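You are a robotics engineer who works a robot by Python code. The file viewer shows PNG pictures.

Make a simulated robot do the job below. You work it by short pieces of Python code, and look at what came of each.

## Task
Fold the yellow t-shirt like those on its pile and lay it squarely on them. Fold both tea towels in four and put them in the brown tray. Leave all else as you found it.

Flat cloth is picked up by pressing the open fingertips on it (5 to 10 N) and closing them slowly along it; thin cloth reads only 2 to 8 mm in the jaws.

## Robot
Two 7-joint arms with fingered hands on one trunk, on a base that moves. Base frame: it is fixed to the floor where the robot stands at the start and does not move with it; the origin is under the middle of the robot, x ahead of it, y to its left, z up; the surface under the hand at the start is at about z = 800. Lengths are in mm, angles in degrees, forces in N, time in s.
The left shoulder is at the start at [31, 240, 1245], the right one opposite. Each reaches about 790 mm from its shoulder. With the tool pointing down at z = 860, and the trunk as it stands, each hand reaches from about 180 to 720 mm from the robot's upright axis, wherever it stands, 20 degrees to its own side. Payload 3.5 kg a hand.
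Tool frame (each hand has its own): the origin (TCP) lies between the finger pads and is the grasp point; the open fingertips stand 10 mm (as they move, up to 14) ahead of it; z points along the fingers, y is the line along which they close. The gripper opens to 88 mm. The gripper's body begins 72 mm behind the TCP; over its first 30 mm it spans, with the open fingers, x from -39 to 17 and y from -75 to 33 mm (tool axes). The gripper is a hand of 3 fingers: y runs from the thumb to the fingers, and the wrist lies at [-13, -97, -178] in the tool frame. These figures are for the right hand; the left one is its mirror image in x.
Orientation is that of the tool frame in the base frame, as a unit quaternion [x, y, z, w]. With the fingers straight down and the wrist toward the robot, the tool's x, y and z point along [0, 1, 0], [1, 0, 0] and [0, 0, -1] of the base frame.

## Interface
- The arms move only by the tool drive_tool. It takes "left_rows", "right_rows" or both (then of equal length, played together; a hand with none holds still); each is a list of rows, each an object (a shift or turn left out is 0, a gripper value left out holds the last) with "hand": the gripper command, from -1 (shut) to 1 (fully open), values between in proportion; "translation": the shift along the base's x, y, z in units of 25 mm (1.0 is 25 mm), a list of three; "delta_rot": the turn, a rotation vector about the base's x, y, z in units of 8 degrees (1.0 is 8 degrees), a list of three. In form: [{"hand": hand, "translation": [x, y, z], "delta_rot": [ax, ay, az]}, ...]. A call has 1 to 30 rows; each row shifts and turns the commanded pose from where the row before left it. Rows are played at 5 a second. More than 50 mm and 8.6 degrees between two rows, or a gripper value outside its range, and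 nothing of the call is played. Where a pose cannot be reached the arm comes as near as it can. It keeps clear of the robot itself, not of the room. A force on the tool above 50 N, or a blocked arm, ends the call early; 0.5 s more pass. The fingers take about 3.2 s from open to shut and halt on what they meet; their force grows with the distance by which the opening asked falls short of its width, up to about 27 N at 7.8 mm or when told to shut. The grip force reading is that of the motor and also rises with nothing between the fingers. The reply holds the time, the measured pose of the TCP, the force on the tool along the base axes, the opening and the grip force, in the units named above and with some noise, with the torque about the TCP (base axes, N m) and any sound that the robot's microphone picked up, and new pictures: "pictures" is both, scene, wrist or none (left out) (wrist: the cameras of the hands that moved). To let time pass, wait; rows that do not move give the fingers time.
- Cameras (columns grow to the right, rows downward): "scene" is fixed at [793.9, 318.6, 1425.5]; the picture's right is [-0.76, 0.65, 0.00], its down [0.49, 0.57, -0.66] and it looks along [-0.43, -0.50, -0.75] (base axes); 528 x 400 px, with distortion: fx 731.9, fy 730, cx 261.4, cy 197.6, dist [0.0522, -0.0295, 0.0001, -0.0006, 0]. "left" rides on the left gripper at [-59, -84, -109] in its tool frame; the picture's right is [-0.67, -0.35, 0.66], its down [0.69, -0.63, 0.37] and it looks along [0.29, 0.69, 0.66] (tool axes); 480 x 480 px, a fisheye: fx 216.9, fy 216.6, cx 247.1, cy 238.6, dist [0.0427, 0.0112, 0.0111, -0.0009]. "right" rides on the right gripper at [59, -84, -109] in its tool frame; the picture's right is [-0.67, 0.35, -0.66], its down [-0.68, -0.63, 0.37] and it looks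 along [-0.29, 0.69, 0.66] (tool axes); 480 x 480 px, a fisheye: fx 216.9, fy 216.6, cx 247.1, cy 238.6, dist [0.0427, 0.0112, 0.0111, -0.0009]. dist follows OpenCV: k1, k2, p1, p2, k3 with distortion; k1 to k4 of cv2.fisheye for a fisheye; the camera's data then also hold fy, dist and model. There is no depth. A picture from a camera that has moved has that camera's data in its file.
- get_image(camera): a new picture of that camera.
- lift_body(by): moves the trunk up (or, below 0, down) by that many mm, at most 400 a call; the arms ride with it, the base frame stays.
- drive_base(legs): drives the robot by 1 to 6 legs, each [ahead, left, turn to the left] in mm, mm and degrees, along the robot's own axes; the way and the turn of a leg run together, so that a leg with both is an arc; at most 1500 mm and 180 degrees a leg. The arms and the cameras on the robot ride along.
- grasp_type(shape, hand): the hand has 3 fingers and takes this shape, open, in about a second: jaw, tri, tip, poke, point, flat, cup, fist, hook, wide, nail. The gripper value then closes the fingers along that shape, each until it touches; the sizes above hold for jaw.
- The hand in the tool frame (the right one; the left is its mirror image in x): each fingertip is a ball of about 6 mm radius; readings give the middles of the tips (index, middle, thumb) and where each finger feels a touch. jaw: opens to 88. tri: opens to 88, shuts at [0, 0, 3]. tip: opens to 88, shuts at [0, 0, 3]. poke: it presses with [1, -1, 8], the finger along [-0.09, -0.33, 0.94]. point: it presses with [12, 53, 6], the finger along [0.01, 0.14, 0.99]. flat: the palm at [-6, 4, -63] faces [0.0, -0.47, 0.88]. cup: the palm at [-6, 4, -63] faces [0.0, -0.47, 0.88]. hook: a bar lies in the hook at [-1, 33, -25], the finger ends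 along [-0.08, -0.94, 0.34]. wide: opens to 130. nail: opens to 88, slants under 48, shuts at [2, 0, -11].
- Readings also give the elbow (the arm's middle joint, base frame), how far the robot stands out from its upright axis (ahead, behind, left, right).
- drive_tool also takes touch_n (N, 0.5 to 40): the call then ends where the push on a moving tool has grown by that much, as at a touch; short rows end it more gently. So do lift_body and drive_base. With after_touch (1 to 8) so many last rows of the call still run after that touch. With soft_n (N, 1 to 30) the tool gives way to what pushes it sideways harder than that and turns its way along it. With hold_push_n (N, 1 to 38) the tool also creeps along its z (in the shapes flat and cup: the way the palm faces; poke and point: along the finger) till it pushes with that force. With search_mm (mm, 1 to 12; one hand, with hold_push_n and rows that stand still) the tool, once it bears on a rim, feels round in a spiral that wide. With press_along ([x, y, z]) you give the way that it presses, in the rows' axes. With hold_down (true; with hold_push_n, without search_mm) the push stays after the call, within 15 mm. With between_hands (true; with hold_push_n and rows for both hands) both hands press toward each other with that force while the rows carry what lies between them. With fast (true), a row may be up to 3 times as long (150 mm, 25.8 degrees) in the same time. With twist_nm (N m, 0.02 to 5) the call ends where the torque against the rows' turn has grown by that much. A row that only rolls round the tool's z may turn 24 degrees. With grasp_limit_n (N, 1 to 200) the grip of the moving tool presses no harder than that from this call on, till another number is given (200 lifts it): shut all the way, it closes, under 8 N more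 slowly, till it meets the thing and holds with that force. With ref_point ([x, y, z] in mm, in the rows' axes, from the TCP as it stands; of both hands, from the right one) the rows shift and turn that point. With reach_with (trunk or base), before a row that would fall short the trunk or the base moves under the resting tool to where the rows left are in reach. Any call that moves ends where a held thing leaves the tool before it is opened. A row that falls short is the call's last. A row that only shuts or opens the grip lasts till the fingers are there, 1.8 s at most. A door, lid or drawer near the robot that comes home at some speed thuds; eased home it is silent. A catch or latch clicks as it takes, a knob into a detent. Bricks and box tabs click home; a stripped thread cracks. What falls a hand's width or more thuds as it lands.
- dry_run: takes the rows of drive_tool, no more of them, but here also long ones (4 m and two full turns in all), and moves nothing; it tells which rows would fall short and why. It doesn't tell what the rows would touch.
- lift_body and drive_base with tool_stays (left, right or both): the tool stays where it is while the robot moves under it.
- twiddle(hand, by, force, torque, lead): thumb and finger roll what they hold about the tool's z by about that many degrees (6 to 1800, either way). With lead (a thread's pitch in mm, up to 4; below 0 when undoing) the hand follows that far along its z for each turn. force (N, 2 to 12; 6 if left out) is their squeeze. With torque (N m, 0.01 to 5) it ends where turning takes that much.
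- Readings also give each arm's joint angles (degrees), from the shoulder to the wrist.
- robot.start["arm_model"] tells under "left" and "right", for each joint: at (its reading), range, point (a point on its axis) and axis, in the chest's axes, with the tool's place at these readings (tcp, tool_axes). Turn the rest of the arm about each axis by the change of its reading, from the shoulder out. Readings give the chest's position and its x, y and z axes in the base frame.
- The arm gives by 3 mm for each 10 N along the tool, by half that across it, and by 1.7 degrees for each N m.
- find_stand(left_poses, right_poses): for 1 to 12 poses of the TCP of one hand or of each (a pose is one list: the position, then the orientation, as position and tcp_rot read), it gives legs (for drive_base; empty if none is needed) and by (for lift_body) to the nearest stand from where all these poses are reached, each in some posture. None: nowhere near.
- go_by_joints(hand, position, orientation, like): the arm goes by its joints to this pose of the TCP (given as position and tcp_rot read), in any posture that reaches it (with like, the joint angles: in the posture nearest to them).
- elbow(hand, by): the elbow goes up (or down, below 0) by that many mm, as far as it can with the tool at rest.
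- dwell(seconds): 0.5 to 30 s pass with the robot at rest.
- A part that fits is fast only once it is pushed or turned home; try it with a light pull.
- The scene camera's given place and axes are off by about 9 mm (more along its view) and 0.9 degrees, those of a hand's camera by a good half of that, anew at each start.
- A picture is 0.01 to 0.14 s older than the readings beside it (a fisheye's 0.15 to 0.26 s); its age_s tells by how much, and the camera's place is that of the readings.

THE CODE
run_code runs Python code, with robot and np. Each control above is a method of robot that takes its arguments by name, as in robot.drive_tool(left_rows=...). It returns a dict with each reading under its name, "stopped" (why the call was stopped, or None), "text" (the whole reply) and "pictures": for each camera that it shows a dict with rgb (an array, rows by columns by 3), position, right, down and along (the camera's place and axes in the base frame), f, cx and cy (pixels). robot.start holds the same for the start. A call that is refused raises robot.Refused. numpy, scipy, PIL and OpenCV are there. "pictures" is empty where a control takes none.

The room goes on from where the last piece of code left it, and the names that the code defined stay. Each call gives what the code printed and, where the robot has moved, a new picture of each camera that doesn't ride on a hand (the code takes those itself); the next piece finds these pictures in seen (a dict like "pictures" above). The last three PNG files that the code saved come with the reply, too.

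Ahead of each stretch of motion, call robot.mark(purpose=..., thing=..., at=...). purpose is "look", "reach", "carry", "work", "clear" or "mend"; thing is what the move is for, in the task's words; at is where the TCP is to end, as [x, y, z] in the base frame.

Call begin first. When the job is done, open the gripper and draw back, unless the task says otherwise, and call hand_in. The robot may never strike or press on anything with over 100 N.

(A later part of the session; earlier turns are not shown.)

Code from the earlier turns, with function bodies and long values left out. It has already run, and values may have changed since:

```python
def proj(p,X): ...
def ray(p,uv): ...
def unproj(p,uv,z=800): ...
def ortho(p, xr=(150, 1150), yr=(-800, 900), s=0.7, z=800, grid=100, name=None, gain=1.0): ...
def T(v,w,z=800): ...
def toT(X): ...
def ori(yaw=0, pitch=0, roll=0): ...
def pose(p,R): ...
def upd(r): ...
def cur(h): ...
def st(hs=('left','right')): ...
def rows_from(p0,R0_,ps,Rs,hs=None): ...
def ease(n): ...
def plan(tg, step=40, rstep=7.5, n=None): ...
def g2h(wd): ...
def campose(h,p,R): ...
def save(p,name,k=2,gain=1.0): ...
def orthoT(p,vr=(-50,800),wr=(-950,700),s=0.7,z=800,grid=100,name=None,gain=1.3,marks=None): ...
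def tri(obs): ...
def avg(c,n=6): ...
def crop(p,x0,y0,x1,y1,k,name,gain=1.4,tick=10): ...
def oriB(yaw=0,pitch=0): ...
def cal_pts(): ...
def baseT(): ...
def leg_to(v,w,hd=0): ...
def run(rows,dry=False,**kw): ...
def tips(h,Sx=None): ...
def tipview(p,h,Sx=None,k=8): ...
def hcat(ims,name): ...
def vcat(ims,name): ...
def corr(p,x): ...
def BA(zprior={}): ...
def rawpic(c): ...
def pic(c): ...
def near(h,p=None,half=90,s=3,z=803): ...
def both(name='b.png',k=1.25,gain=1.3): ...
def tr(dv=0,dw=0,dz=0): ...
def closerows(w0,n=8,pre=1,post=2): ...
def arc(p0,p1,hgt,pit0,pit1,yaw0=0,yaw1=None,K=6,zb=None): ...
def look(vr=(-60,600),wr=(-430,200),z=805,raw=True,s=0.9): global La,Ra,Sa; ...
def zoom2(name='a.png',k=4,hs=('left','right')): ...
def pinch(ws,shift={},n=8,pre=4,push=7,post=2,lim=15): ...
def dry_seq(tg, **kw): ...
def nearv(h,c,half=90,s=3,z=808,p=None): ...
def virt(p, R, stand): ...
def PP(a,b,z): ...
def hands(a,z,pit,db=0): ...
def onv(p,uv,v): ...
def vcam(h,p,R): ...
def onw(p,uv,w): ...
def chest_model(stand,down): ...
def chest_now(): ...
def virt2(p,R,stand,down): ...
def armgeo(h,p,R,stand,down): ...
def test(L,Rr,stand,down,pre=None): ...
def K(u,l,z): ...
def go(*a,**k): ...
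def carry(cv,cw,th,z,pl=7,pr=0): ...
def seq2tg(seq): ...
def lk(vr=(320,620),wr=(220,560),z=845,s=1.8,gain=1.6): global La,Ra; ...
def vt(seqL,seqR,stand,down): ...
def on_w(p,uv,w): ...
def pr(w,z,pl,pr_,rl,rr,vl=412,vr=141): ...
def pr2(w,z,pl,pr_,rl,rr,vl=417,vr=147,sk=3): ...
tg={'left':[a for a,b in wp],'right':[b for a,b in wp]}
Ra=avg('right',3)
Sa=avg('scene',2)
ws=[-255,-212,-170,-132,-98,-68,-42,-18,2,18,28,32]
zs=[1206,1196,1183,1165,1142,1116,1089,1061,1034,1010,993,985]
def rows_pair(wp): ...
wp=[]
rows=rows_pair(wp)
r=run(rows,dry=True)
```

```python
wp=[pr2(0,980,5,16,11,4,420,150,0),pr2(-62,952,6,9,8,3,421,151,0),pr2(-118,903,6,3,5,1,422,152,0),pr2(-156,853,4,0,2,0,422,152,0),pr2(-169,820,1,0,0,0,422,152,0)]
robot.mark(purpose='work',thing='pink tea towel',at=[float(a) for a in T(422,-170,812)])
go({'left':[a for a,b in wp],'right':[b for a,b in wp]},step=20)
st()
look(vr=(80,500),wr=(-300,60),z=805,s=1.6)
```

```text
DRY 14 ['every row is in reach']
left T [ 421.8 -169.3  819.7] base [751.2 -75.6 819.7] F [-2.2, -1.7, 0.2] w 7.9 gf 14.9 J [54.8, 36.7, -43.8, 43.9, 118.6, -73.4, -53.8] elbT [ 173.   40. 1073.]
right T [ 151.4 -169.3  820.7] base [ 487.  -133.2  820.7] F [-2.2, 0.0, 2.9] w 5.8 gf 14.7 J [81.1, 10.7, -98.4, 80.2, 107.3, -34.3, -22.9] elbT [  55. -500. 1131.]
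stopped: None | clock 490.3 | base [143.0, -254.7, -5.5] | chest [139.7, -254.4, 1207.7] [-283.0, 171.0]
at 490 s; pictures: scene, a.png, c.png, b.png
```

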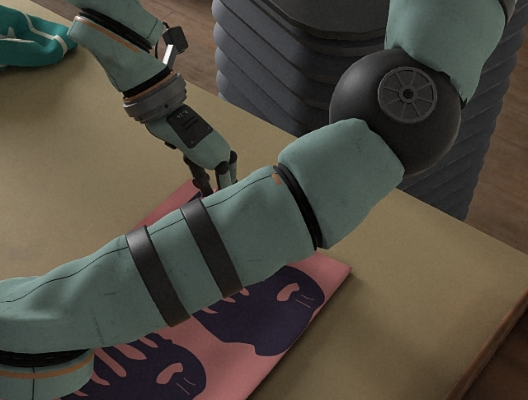

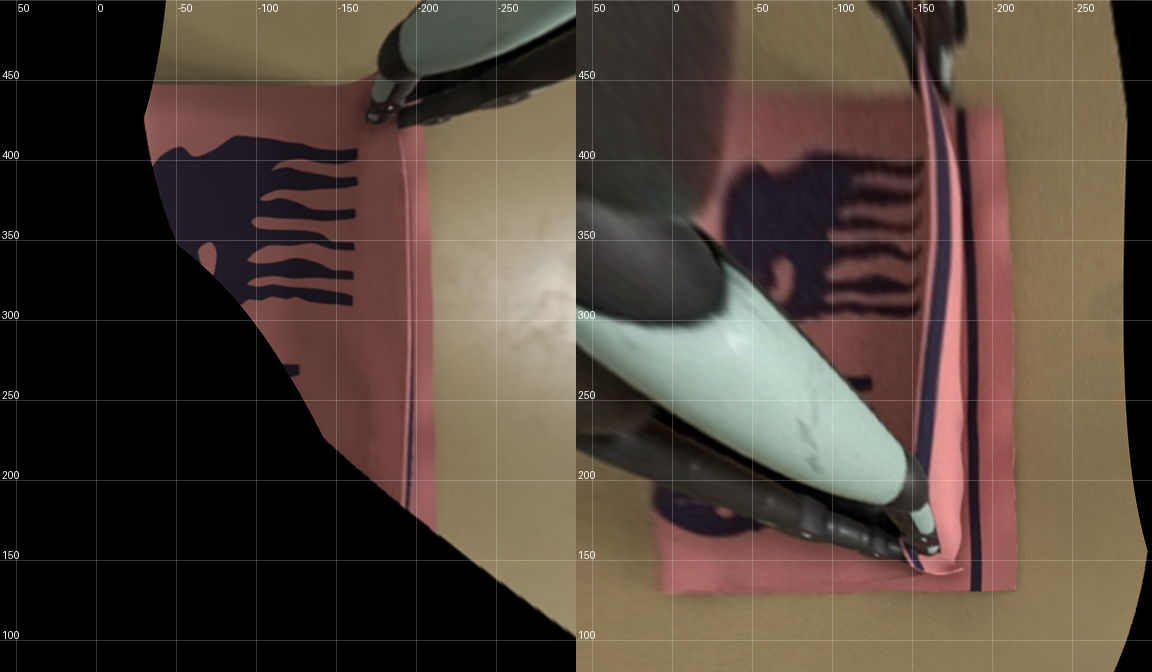

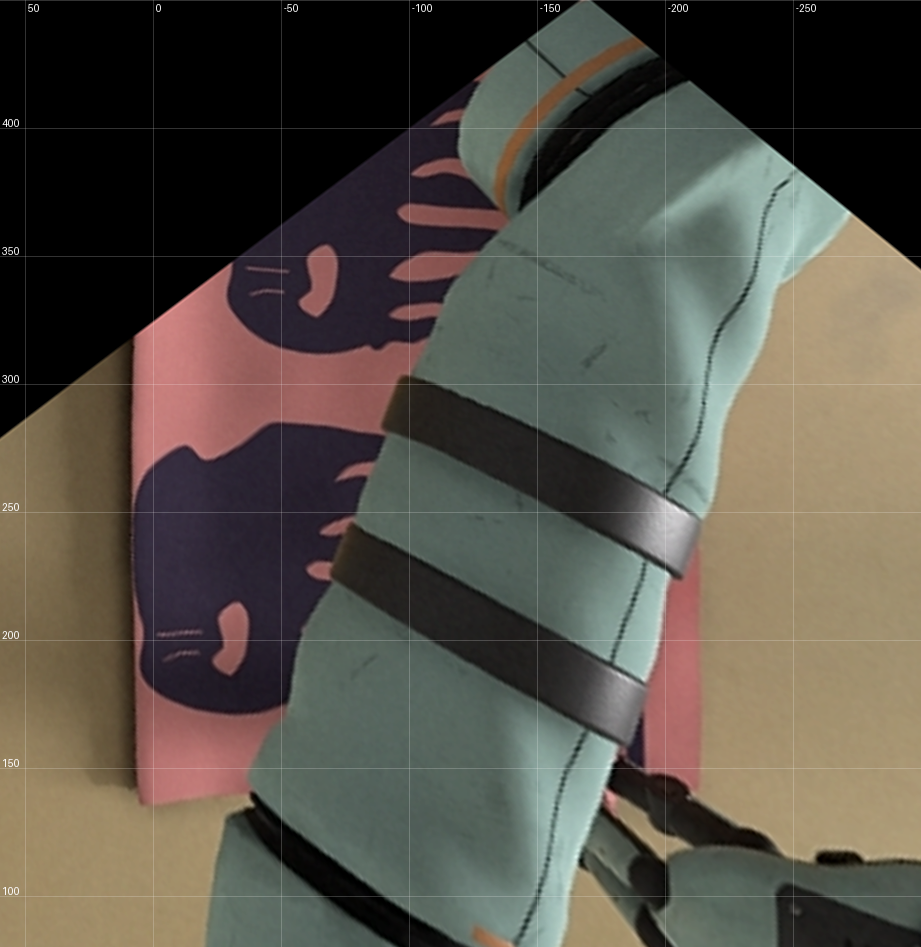

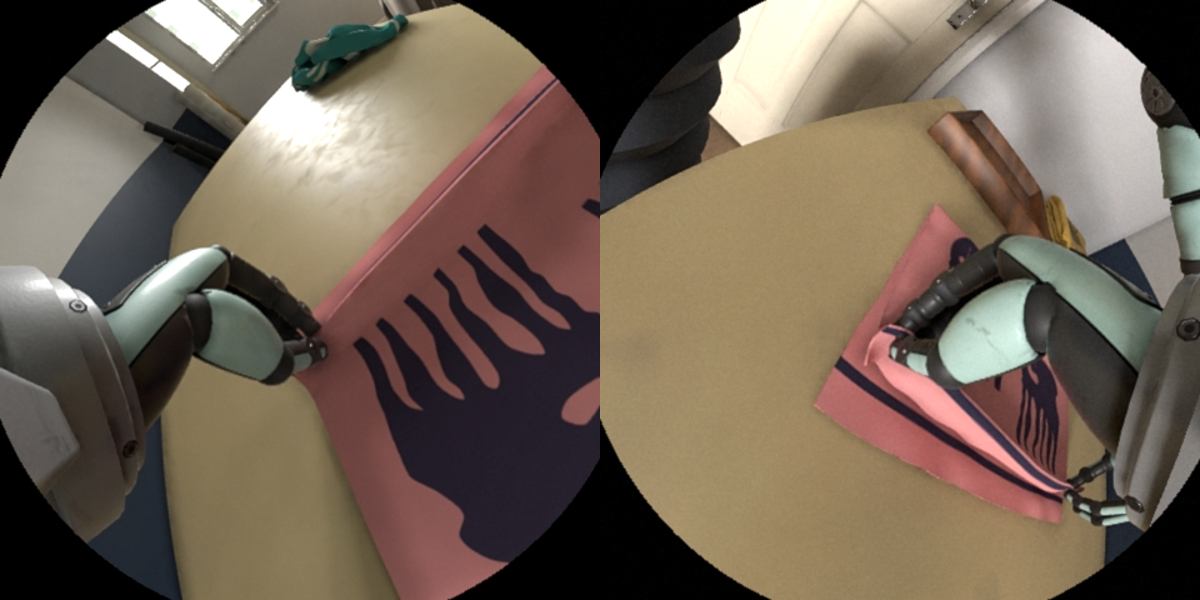

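```python
robot.mark(purpose='clear',thing='pink tea towel',at=[float(a) for a in T(422,-190,850)])
go({'left':[(T(422,-170,812),None)],'right':[(T(152,-170,812.5),None)]},n=2)
rs=[{'hand':g2h(8+32*(i+1)/6),'translation':tr(0,-16/6,0)} for i in range(6)]+[{}]
run({'left':rs,'right':rs}); st()
go({'left':[(T(420,-188,840),None),(T(400,-170,900),ori(-70,4,0))],'right':[(T(152,-188,840),None),(T(150,-200,900),ori(65,2,0))]},step=22)
st()
look(vr=(80,500),wr=(-300,60),z=805,s=1.6)
```

```text
DRY 2 ['every row is in reach']
left T [ 421.9 -186.4  812.3] base [754.9 -92.3 812.3] F [-2.3, 0.2, 1.4] w 46.0 gf 0.1 J [56.0, 33.5, -44.0, 40.3, 117.3, -72.3, -54.8] elbT [ 175.   22. 1072.]
right T [ 152.  -186.3  811.9] base [ 491.2 -149.6  811.9] F [-0.9, 0.0, 2.0] w 39.1 gf 0.1 J [79.1, 12.9, -98.1, 80.7, 107.3, -34.6, -25.4] elbT [  50. -513. 1124.]
stopped: None | clock 493.6 | base [143.0, -254.7, -5.5] | chest [139.6, -254.7, 1207.8] [-283.0, 171.0]
DRY 5 ['every row is in reach']
left T [ 399.6 -169.4  899.2] base [729.5 -80.4 899.2] F [-1.1, -4.6, -3.1] w 39.6 gf 0.2 J [50.4, 54.8, -48.3, 80.0, 104.6, -56.0, -15.9] elbT [ 158.  128. 1106.]
right T [ 150.6 -200.4  900.2] base [ 492.8 -163.7  900.2] F [-2.4, 0.2, -2.0] w 39.8 gf 0.1 J [90.8, 23.3, -98.8, 104.0, 66.2, -34.3, 44.1] elbT [  55. -551. 1201.]
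stopped: None | clock 495.1 | base [143.0, -254.7, -5.5] | chest [139.4, -254.4, 1208.3] [-283.0, 171.0]
at 495 s; pictures: scene, a.png, c.png, b.png
```

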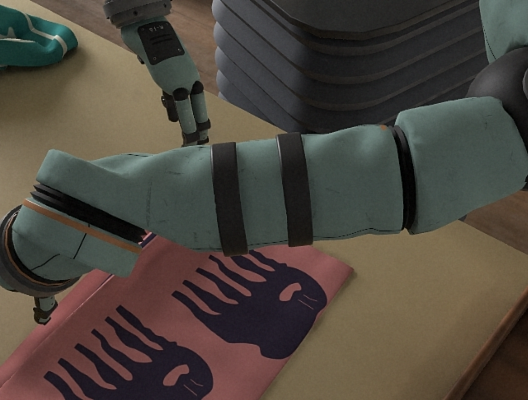

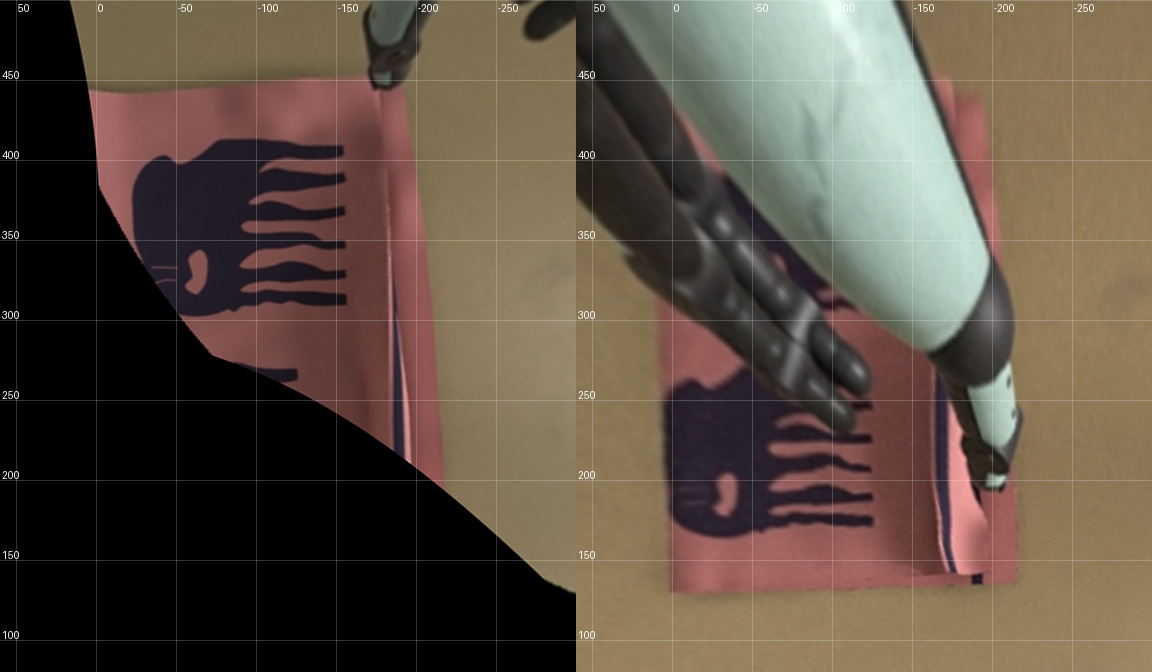

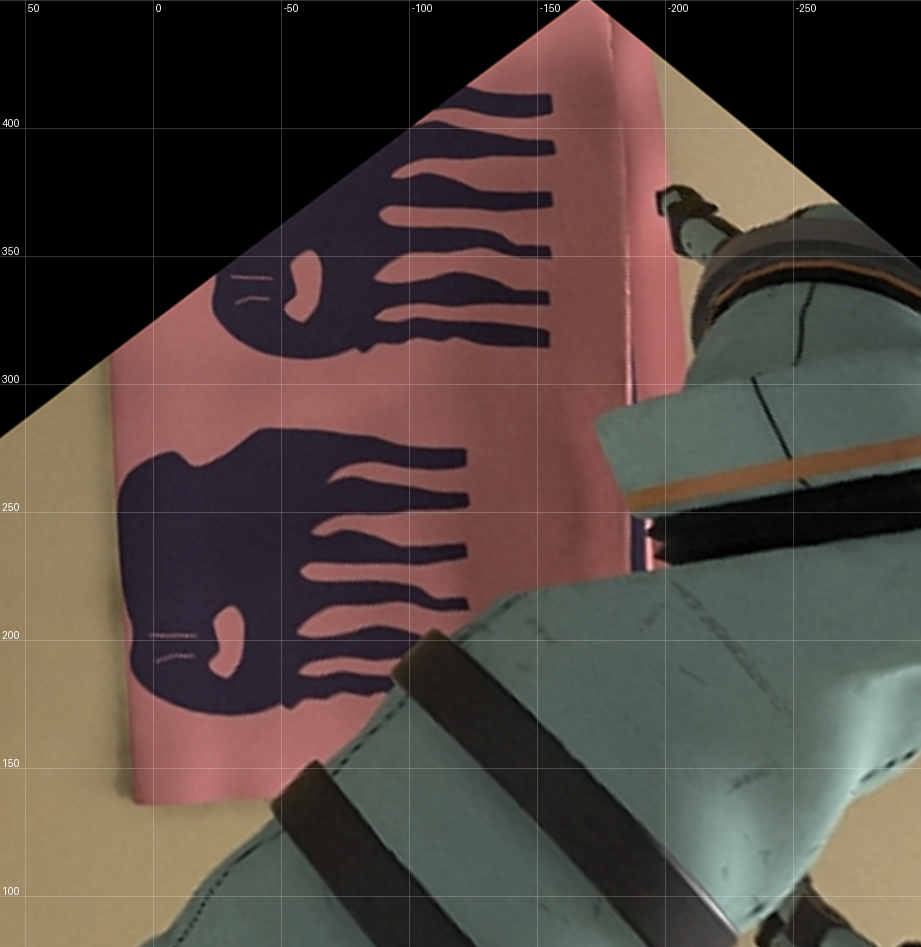

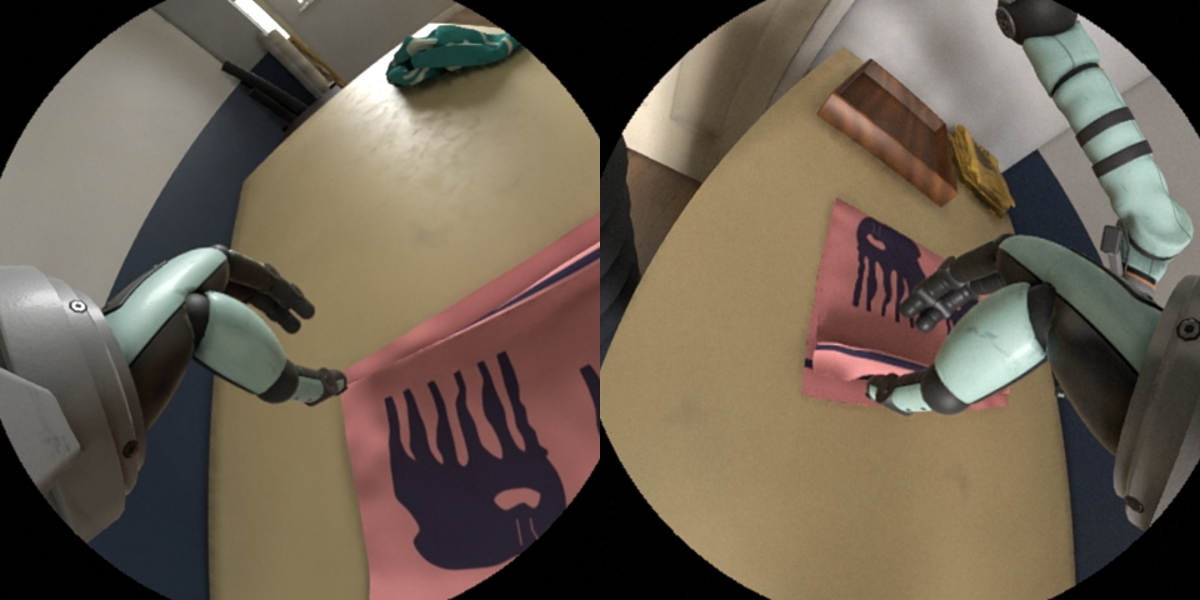

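```python
robot.mark(purpose='reach',thing='pink tea towel',at=[float(a) for a in T(168,-14,850)])
upd(robot.drive_base(legs=[leg_to(-260,-60,0)],tool_stays='both')); print(baseT()); st()
go({'left':[(T(290,-70,900),ori(-38,2,0)),(T(170,-14,862),ori(-6,0,0))],'right':[(T(160,-195,890),ori(35,0,0)),(T(168,-188,862),ori(10,0,0))]},grip={'left':43,'right':43},step=32)
st()
La=avg('left',5);Ra=avg('right',5);Sa=avg('scene',4)
mk=list(toT(tips('left')))+list(toT(tips('right')))
hcat([orthoT(q,vr=(100,300),wr=(-250,40),s=2.1,z=805,grid=20,gain=1.5,marks=mk) for q in (La,Ra)],'a.png'); both(); crop(Ra,120,170,340,350,5,'c.png',gain=1.6)
```

```text
(np.float64(-230.79490914854114), np.float64(-122.03491267304057), np.float64(-7.1000000000000005))
left T [ 401.8 -171.6  899.4] base [732.1 -82.1 899.4] F [-2.5, -1.8, -3.7] w 39.6 gf 0.1 J [70.2, 19.8, -50.7, 41.4, 104.4, -61.4, -26.8] elbT [ 131.   86. 1111.]
right T [ 152.7 -201.7  900.5] base [ 495.2 -164.5  900.5] F [-1.4, 2.7, 0.6] w 39.8 gf 0.1 J [86.7, 50.2, -102.7, 115.5, 63.3, -27.1, 36.9] elbT [  40. -536. 1222.]
stopped: None | clock 497.7 | base [103.5, -168.4, 5.2] | chest [99.3, -171.3, 1208.3] [-284.0, 171.0]
DRY 10 ['every row is in reach']
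left T [169.1 -12.8 862.2] base [470.9  23.5 862.2] F [-1.4, -1.2, 0.0] w 42.6 gf 0.1 J [33.9, 50.9, -57.5, 130.0, 46.9, -103.2, 108.9] elbT [  12.  291. 1038.]
right T [ 167.5 -187.4  862.2] base [ 506.6 -147.4  862.2] F [-2.1, -0.2, 0.3] w 42.1 gf 0.1 J [68.9, 35.4, -87.6, 115.1, 51.6, -88.6, 115.2] elbT [  44. -493. 1115.]
stopped: None | clock 500.7 | base [103.5, -168.5, 5.2] | chest [97.6, -170.2, 1207.9] [-284.0, 171.0]
at 501 s; pictures: scene, a.png, b.png, c.png
```

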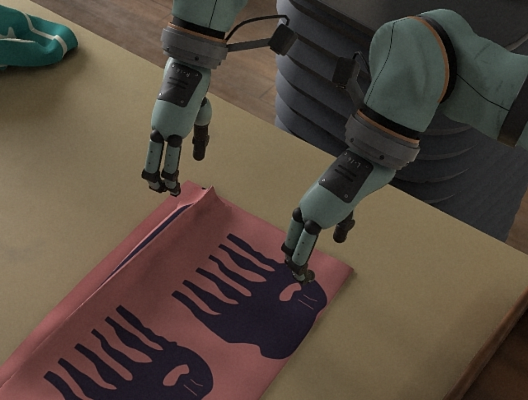

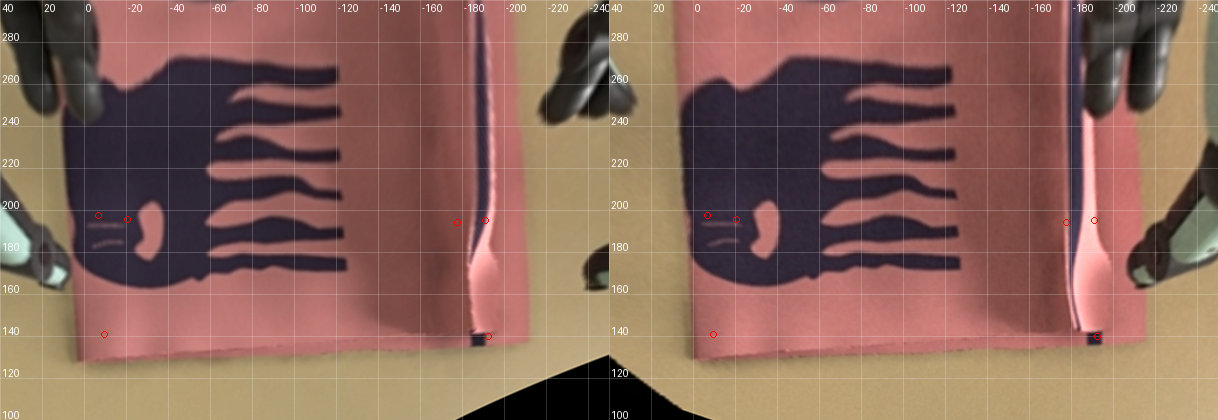

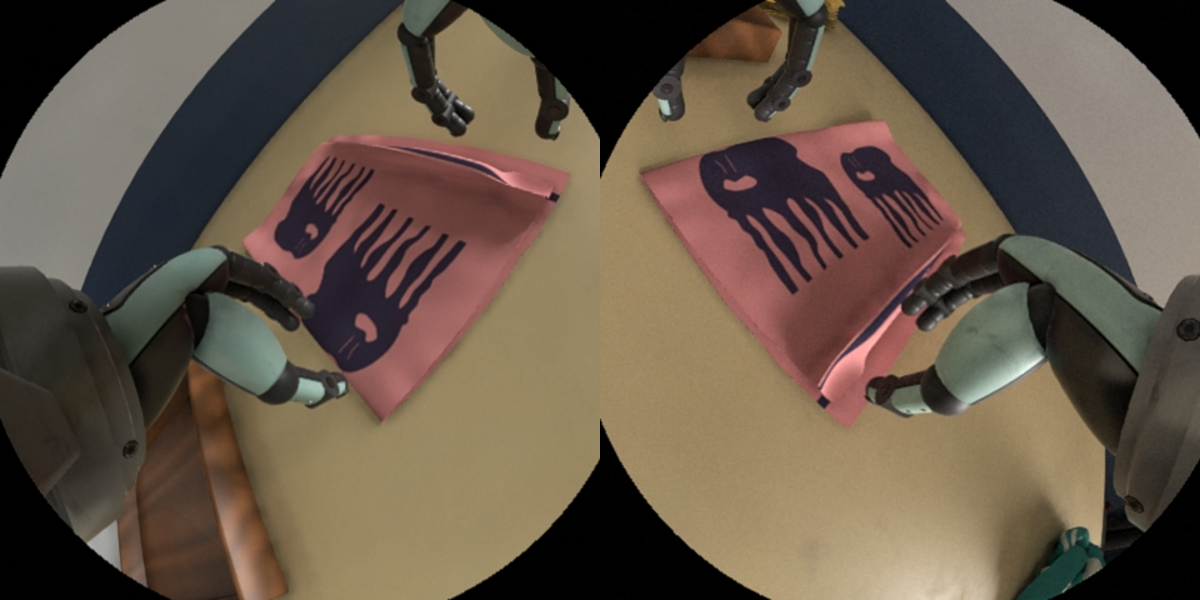

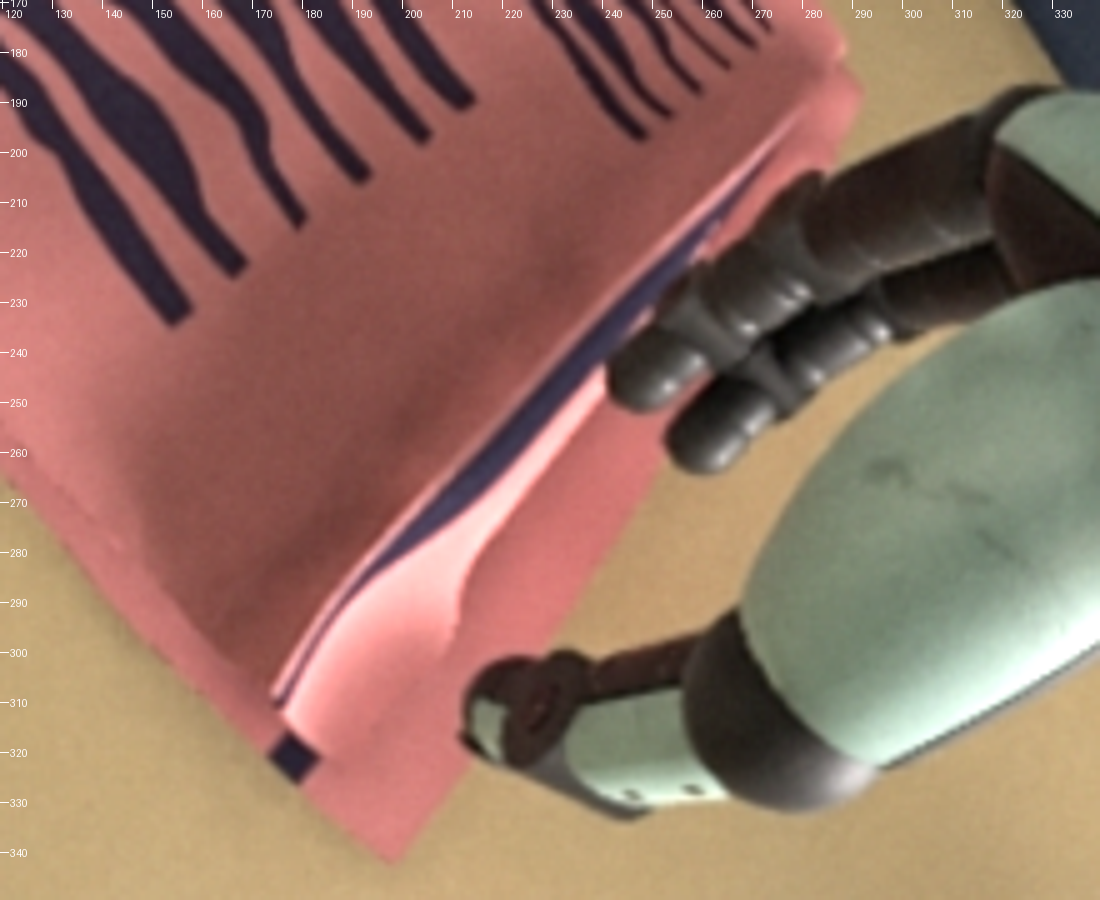

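```python
robot.mark(purpose='reach',thing='pink tea towel',at=[float(a) for a in T(167,-177,810)])
go({'left':[(T(164,-16,828),ori(-9,1)),(T(164,-16,813),None)],'right':[(T(167,-177,830),ori(14,1)),(T(167,-177,813),None)]},step=14)
print(toT(tips('left')).round(0),toT(tips('right')).round(0))
pinch({'left':43,'right':43},push=7,n=14,pre=3)
La=avg('left',4);Ra=avg('right',4)
mk=list(toT(tips('left')))+list(toT(tips('right')))
hcat([orthoT(q,vr=(100,300),wr=(-250,40),s=2.1,z=805,grid=20,gain=1.5,marks=mk) for q in (La,Ra)],'a.png')
crop(Ra,150,190,340,350,4,'c.png',gain=1.6); crop(La,170,60,480,350,3,'b.png',gain=1.6)
```

```text
DRY 4 ['every row is in reach']
[[191. -26. 810.]
 [193. -12. 810.]
 [137. -12. 810.]] [[ 193. -166.  810.]
 [ 195. -179.  810.]
 [ 140. -184.  809.]]
STOPPED stopped in row 4 (left hand): the held thing left the tool; the commanded pose is now the measured one
left T [164.7 -15.9 812.1] base [467.3  19.5 812.1] F [0.0, -4.0, 2.4] w 40.9 gf 0.1 J [31.3, 49.7, -63.0, 123.5, 35.0, -90.9, 103.9] elbT [1.000e+00 2.890e+02 1.026e+03]
right T [ 166.9 -176.5  810.3] base [ 503.7 -136.9  810.3] F [-1.9, -0.2, 2.9] w 29.5 gf 3.7 J [63.9, 31.7, -90.9, 107.7, 40.6, -79.8, 110.1] elbT [  34. -481. 1083.]
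stopped: stopped in row 4 (left hand): the held thing left the tool; the commanded pose is now the measured one | clock 503.6 | base [103.5, -168.5, 5.2] | chest [97.0, -170.2, 1208.3] [-284.0, 171.0]
left [[-5.1, 26.8, 3.9], [8.8, 26.3, 3.3], [0.8, -29.3, 2.9]]
right [[5.5, 19.5, 2.8], [-9.3, 20.5, 2.3], [-0.5, -17.7, 1.6]]
at 504 s; pictures: scene, a.png, c.png, b.png
```

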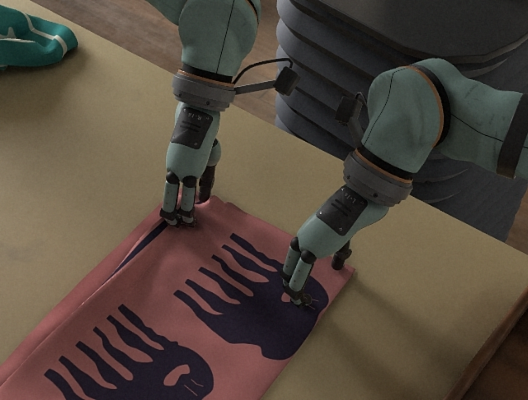

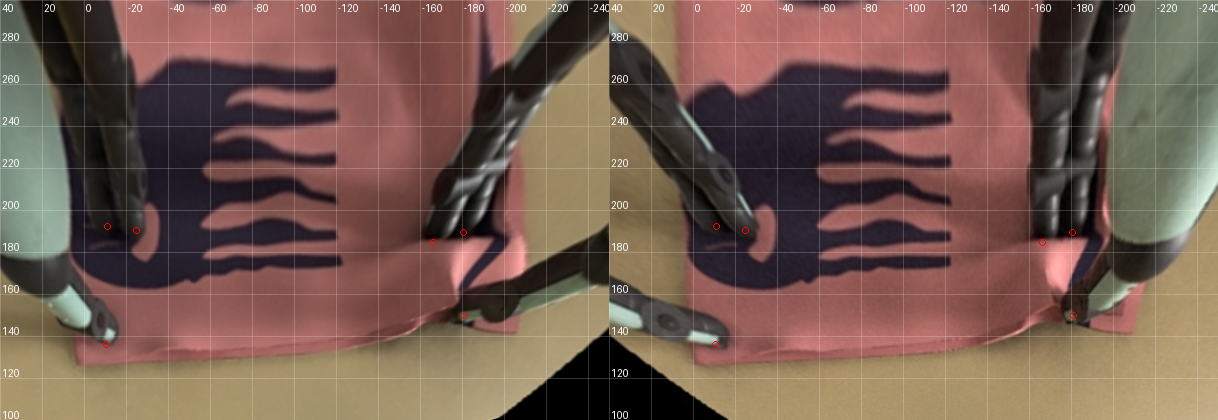

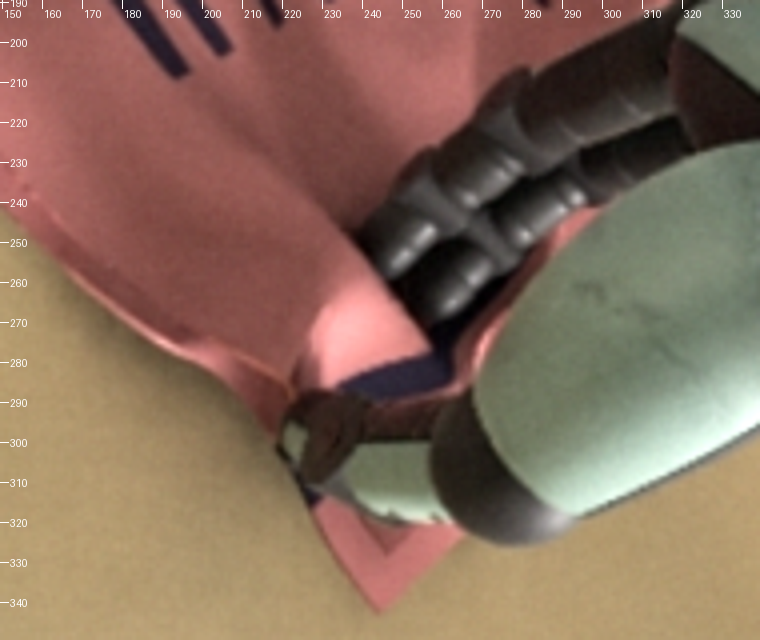

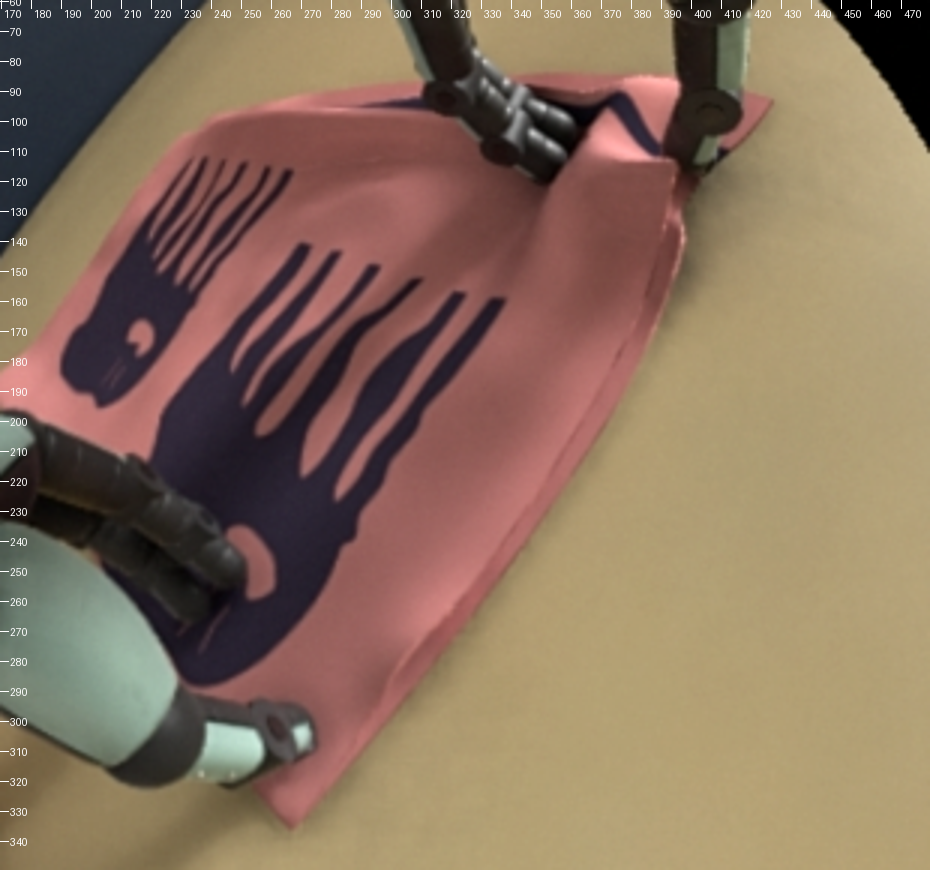

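```python
pinch({'left':38,'right':28},push=7,n=12,pre=2)
La=avg('left',4);Ra=avg('right',4)
crop(Ra,150,190,340,350,4,'c.png',gain=1.6); crop(La,170,60,480,350,3,'b.png',gain=1.6)
```

```text
left T [164.3 -16.8 810. ] base [467.1  18.6 810. ] F [1.0, -3.5, 9.1] w 8.7 gf 14.8 J [30.8, 49.4, -63.0, 123.1, 33.9, -90.4, 103.7] elbT [-1.000e+00  2.890e+02  1.024e+03]
right T [ 166.9 -176.3  809.3] base [ 503.6 -136.7  809.3] F [-1.0, 1.7, 6.3] w 9.2 gf 15.3 J [63.5, 31.5, -90.8, 107.3, 40.1, -79.6, 109.9] elbT [  33. -481. 1081.]
stopped: None | clock 511.4 | base [103.5, -168.6, 5.2] | chest [96.2, -170.8, 1208.4] [-284.0, 171.0]
left [[-4.0, 9.4, 2.1], [9.7, 9.5, 2.2], [0.3, -2.4, 0.9]]
right [[5.5, 8.0, 2.0], [-10.0, 9.2, 1.5], [1.0, -5.5, 0.8]]
at 511 s; pictures: scene, c.png, b.png
```

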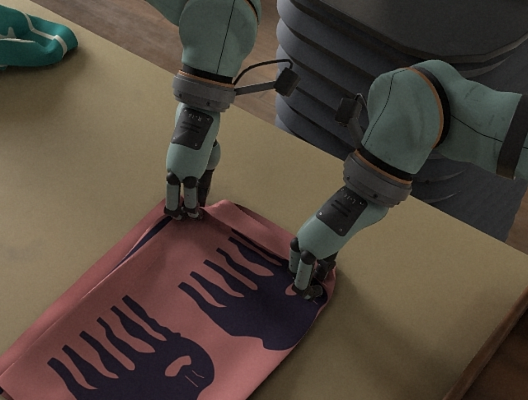

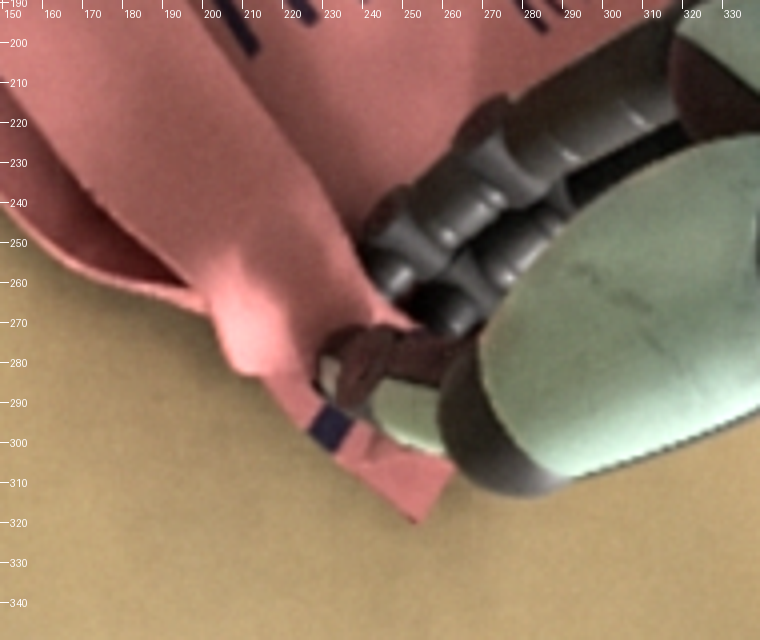

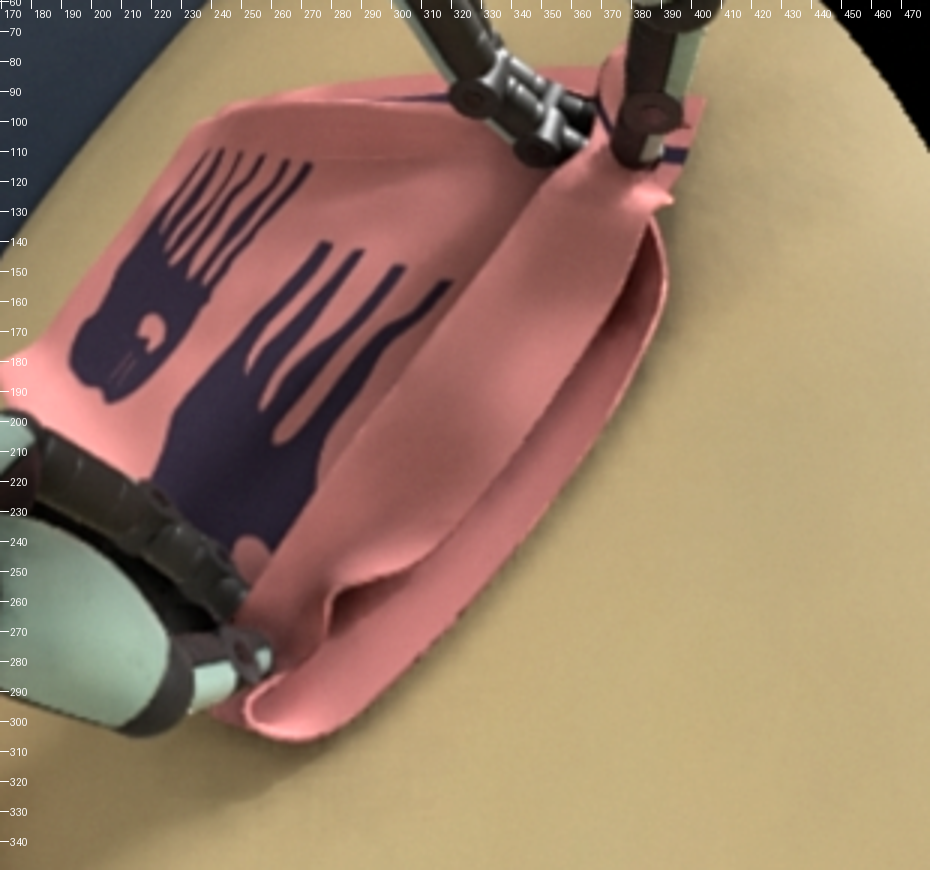

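```python
robot.mark(purpose='carry',thing='pink tea towel',at=[float(a) for a in T(215,-14,900)])
go({'left':[(T(170,-16,835),ori(-10,3)),(T(205,-15,900),ori(-12,10))],'right':[(T(173,-176,835),ori(14,3)),(T(207,-176,900),ori(15,10))]},step=20)
st()
La=avg('left',3);Ra=avg('right',3); both()
```

```text
DRY 6 ['every row is in reach']
left T [204.5 -14.2 896.9] base [505.8  29.7 896.9] F [-3.2, -1.9, -3.5] w 8.2 gf 15.2 J [36.5, 55.2, -56.8, 131.0, 38.6, -92.7, 101.5] elbT [  19.  304. 1062.]
right T [ 207.  -175.7  898.1] base [ 542.7 -127.6  898.1] F [-0.8, 1.5, -0.6] w 8.8 gf 14.6 J [70.4, 36.7, -85.2, 114.4, 42.7, -82.1, 109.2] elbT [  45. -497. 1126.]
stopped: None | clock 513.2 | base [103.5, -168.6, 5.2] | chest [97.6, -170.1, 1208.6] [-284.0, 171.0]
at 513 s; pictures: scene, b.png
```

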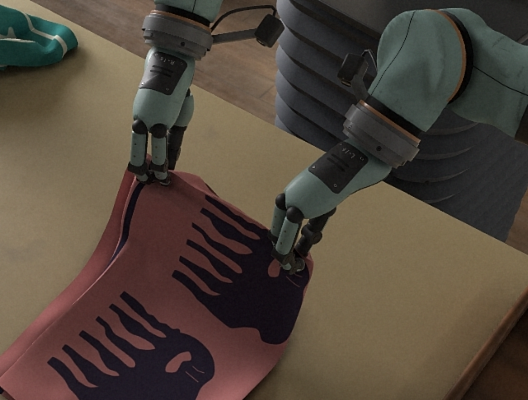

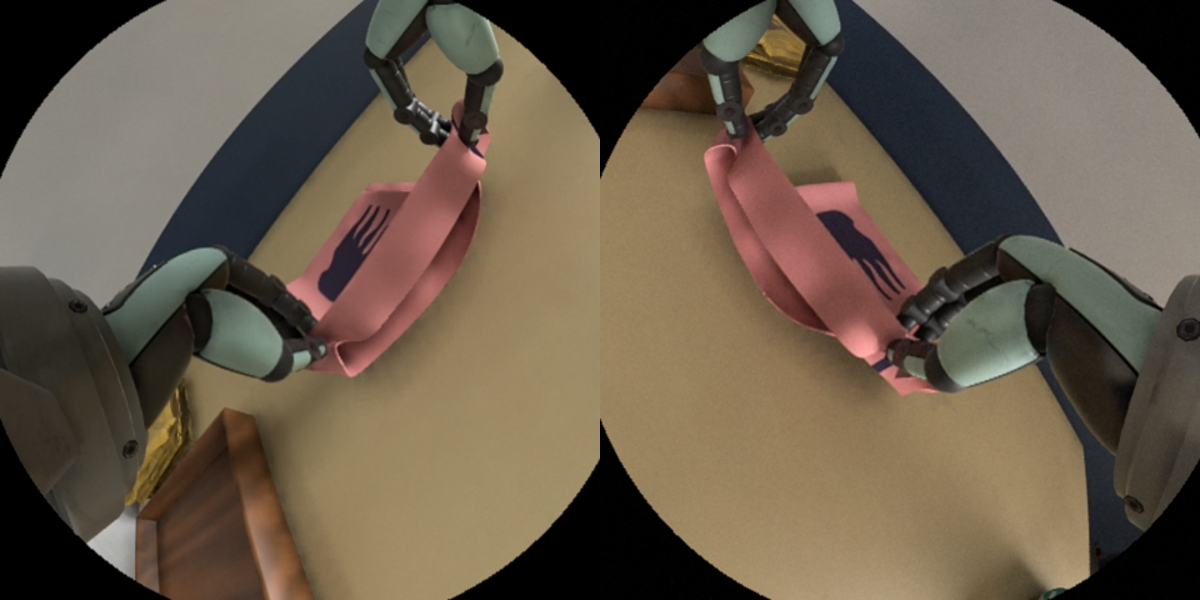

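```python
go({'left':[(T(240,-12,1020),ori(-10,14)),(T(225,-8,1130),ori(-8,18))],'right':[(T(240,-181,1020),ori(16,14)),(T(225,-180,1130),ori(16,18))]},step=30)
st()
for h in ('left','right'): print([ (j['range']) for j in robot.start['arm_model'][h]['joints']] if 'joints' in robot.start['arm_model'][h] else robot.start['arm_model'][h].keys())
La=avg('left',3);Ra=avg('right',3); both()
```

```text
DRY 8 ['every row is in reach']
left T [ 225.6   -9.  1130.3] base [ 525.3   39.3 1130.3] F [-0.5, -8.6, -3.1] w 8.2 gf 15.1 J [64.7, 65.1, -39.6, 141.0, 84.3, -118.9, 116.8] elbT [  77.  302. 1193.]
right T [ 224.6 -179.3 1130.4] base [ 560.6 -127.3 1130.4] F [-0.5, 6.3, -0.7] w 8.2 gf 14.8 J [93.5, 49.0, -69.8, 125.0, 71.7, -89.7, 106.8] elbT [  48. -518. 1269.]
stopped: None | clock 515.3 | base [103.5, -168.6, 5.2] | chest [97.8, -170.2, 1208.3] [-284.0, 171.0]
dict_keys(['at', 'range', 'point', 'axis', 'slides', 'tcp', 'tool_axes'])
dict_keys(['at', 'range', 'point', 'axis', 'slides', 'tcp', 'tool_axes'])
at 515 s; pictures: scene, b.png
```

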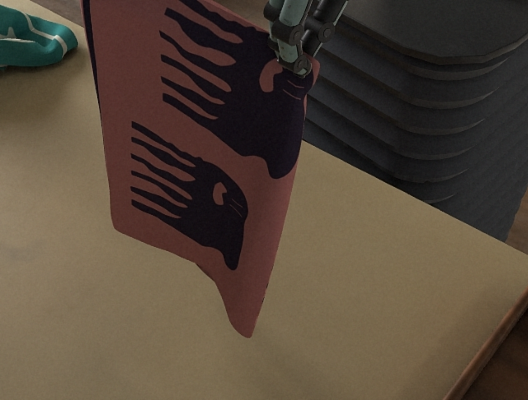

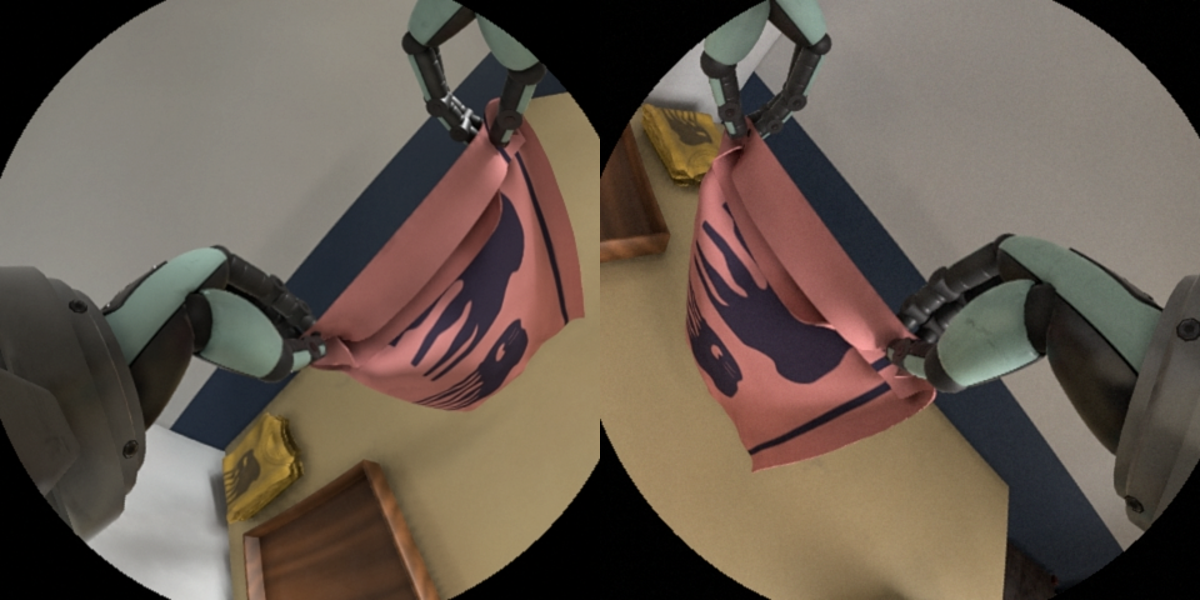

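```python
print(np.round(robot.start['arm_model']['left']['range']))
def pw(v,z,pit,wl=398,sp=166,yl=-8,yr=16): return (T(v,wl,z),ori(yl,pit)),(T(v,wl-sp,z),ori(yr,pit))
seq=[pw(120,1110,12),pw(120,1080,10),pw(230,1020,8),pw(305,935,6),pw(250,900,6),pw(190,822,3)]
for stand in [(-300,60,20),(-315,90,15),(-300,30,25)]:
    print(stand, [armgeo('left',*s[0],stand,40) for s in seq[:1]])
    vt([a for a,b in seq],[b for a,b in seq],stand,40)
```

```text
[[ -66.  170.]
 [ -23.  147.]
 [-147.  147.]
 [   2.  144.]
 [-164.  164.]
 [-164.  164.]
 [-172.  172.]]
(-300, 60, 20) [(array([-341.,  300., 1203.]), array([  -9.,  429., 1264.]), 362, 233)]
  left [362, 363, 472, 558, 514, 492]
  right [381, 382, 448, 515, 485, 482]
['every row is in reach']
(-315, 90, 15) [(array([-335.,  333., 1203.]), array([  -9.,  429., 1264.]), 346, 239)]
  left [346, 347, 458, 546, 501, 480]
  right [381, 382, 457, 528, 495, 488]
['every row is in reach']
(-300, 30, 25) [(array([-362.,  266., 1203.]), array([  -9.,  429., 1264.]), 394, 220)]
  left [394, 395, 502, 587, 543, 520]
  right [390, 390, 451, 515, 487, 485]
['every row is in reach']
at 518 s; pictures: scene
```

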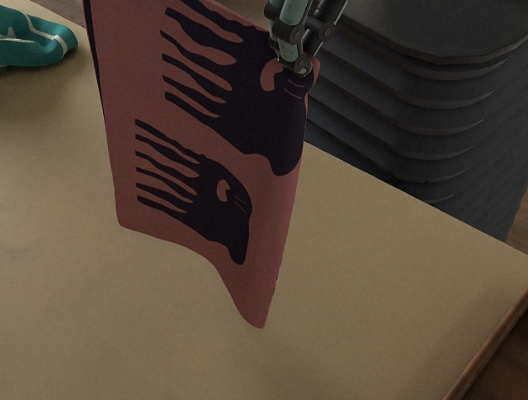

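```python
robot.mark(purpose='carry',thing='pink tea towel',at=[float(a) for a in T(120,398,1110)])
go({'left':[(T(232,-12,1132),ori(-8,17))],'right':[(T(232,-177,1132),ori(16,17))]},n=2); st()
upd(robot.drive_base(legs=[leg_to(-300,40,22)])); print(baseT()); st()
l,r_=pw(125,1115,12,sp=165)
go({'left':[l],'right':[r_]},step=16,rstep=5)
upd(robot.dwell(seconds=1.0)); st()
look(vr=(20,400),wr=(120,560),z=842,s=1.4)
```

```text
DRY 2 ['every row is in reach']
left T [ 232.1  -11.  1131.5] base [ 532.1   38.7 1131.5] F [-5.4, -4.6, -2.2] w 8.2 gf 14.7 J [65.4, 64.4, -39.9, 139.3, 84.4, -118.8, 115.7] elbT [  80.  298. 1194.]
right T [ 232.5 -177.9 1131.9] base [ 568.1 -124.3 1131.9] F [-1.1, 1.8, 0.1] w 8.1 gf 14.7 J [94.1, 48.2, -69.8, 122.6, 73.0, -89.3, 105.3] elbT [  50. -513. 1271.]
stopped: None | clock 518.9 | base [103.5, -168.5, 5.2] | chest [98.1, -170.1, 1208.3] [-284.0, 171.0]
(np.float64(-306.17203152964044), np.float64(39.22431782724671), np.float64(22.2))
left T [  47.7  366.3 1131.3] base [ 271.6  368.1 1131.3] F [-0.3, -2.6, -3.2] w 8.2 gf 14.6 J [65.4, 64.3, -40.0, 139.2, 84.3, -118.7, 115.5] elbT [-235.  560. 1193.]
right T [ 129.2  221.1 1131.6] base [ 382.1  243.5 1131.6] F [-1.0, 1.3, 1.1] w 8.1 gf 15.5 J [94.1, 48.2, -69.8, 122.6, 72.9, -89.3, 105.3] elbT [ 135. -161. 1271.]
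stopped: None | clock 521.3 | base [-4.5, -26.9, 34.5] | chest [-5.3, -26.7, 1208.3] [-284.0, 171.0]
DRY 6 ['every row is in reach']
left T [ 125.1  397.3 1115. ] base [ 340.6  414.8 1115. ] F [-2.7, -2.4, -0.4] w 8.2 gf 15.3 J [56.9, 59.0, -29.3, 112.8, 86.9, -83.5, 50.3] elbT [-235.  554. 1152.]
right T [ 125.2  232.5 1115.1] base [ 375.8  253.8 1115.1] F [-1.8, 0.0, 0.2] w 8.1 gf 14.5 J [107.0, 34.7, -80.9, 111.8, 94.5, -115.1, 144.5] elbT [ 115.  -78. 1312.]
stopped: None | clock 524.0 | base [-4.4, -26.9, 34.5] | chest [-4.7, -26.6, 1208.3] [-284.0, 171.0]
at 525 s; pictures: scene, a.png, c.png, b.png
```

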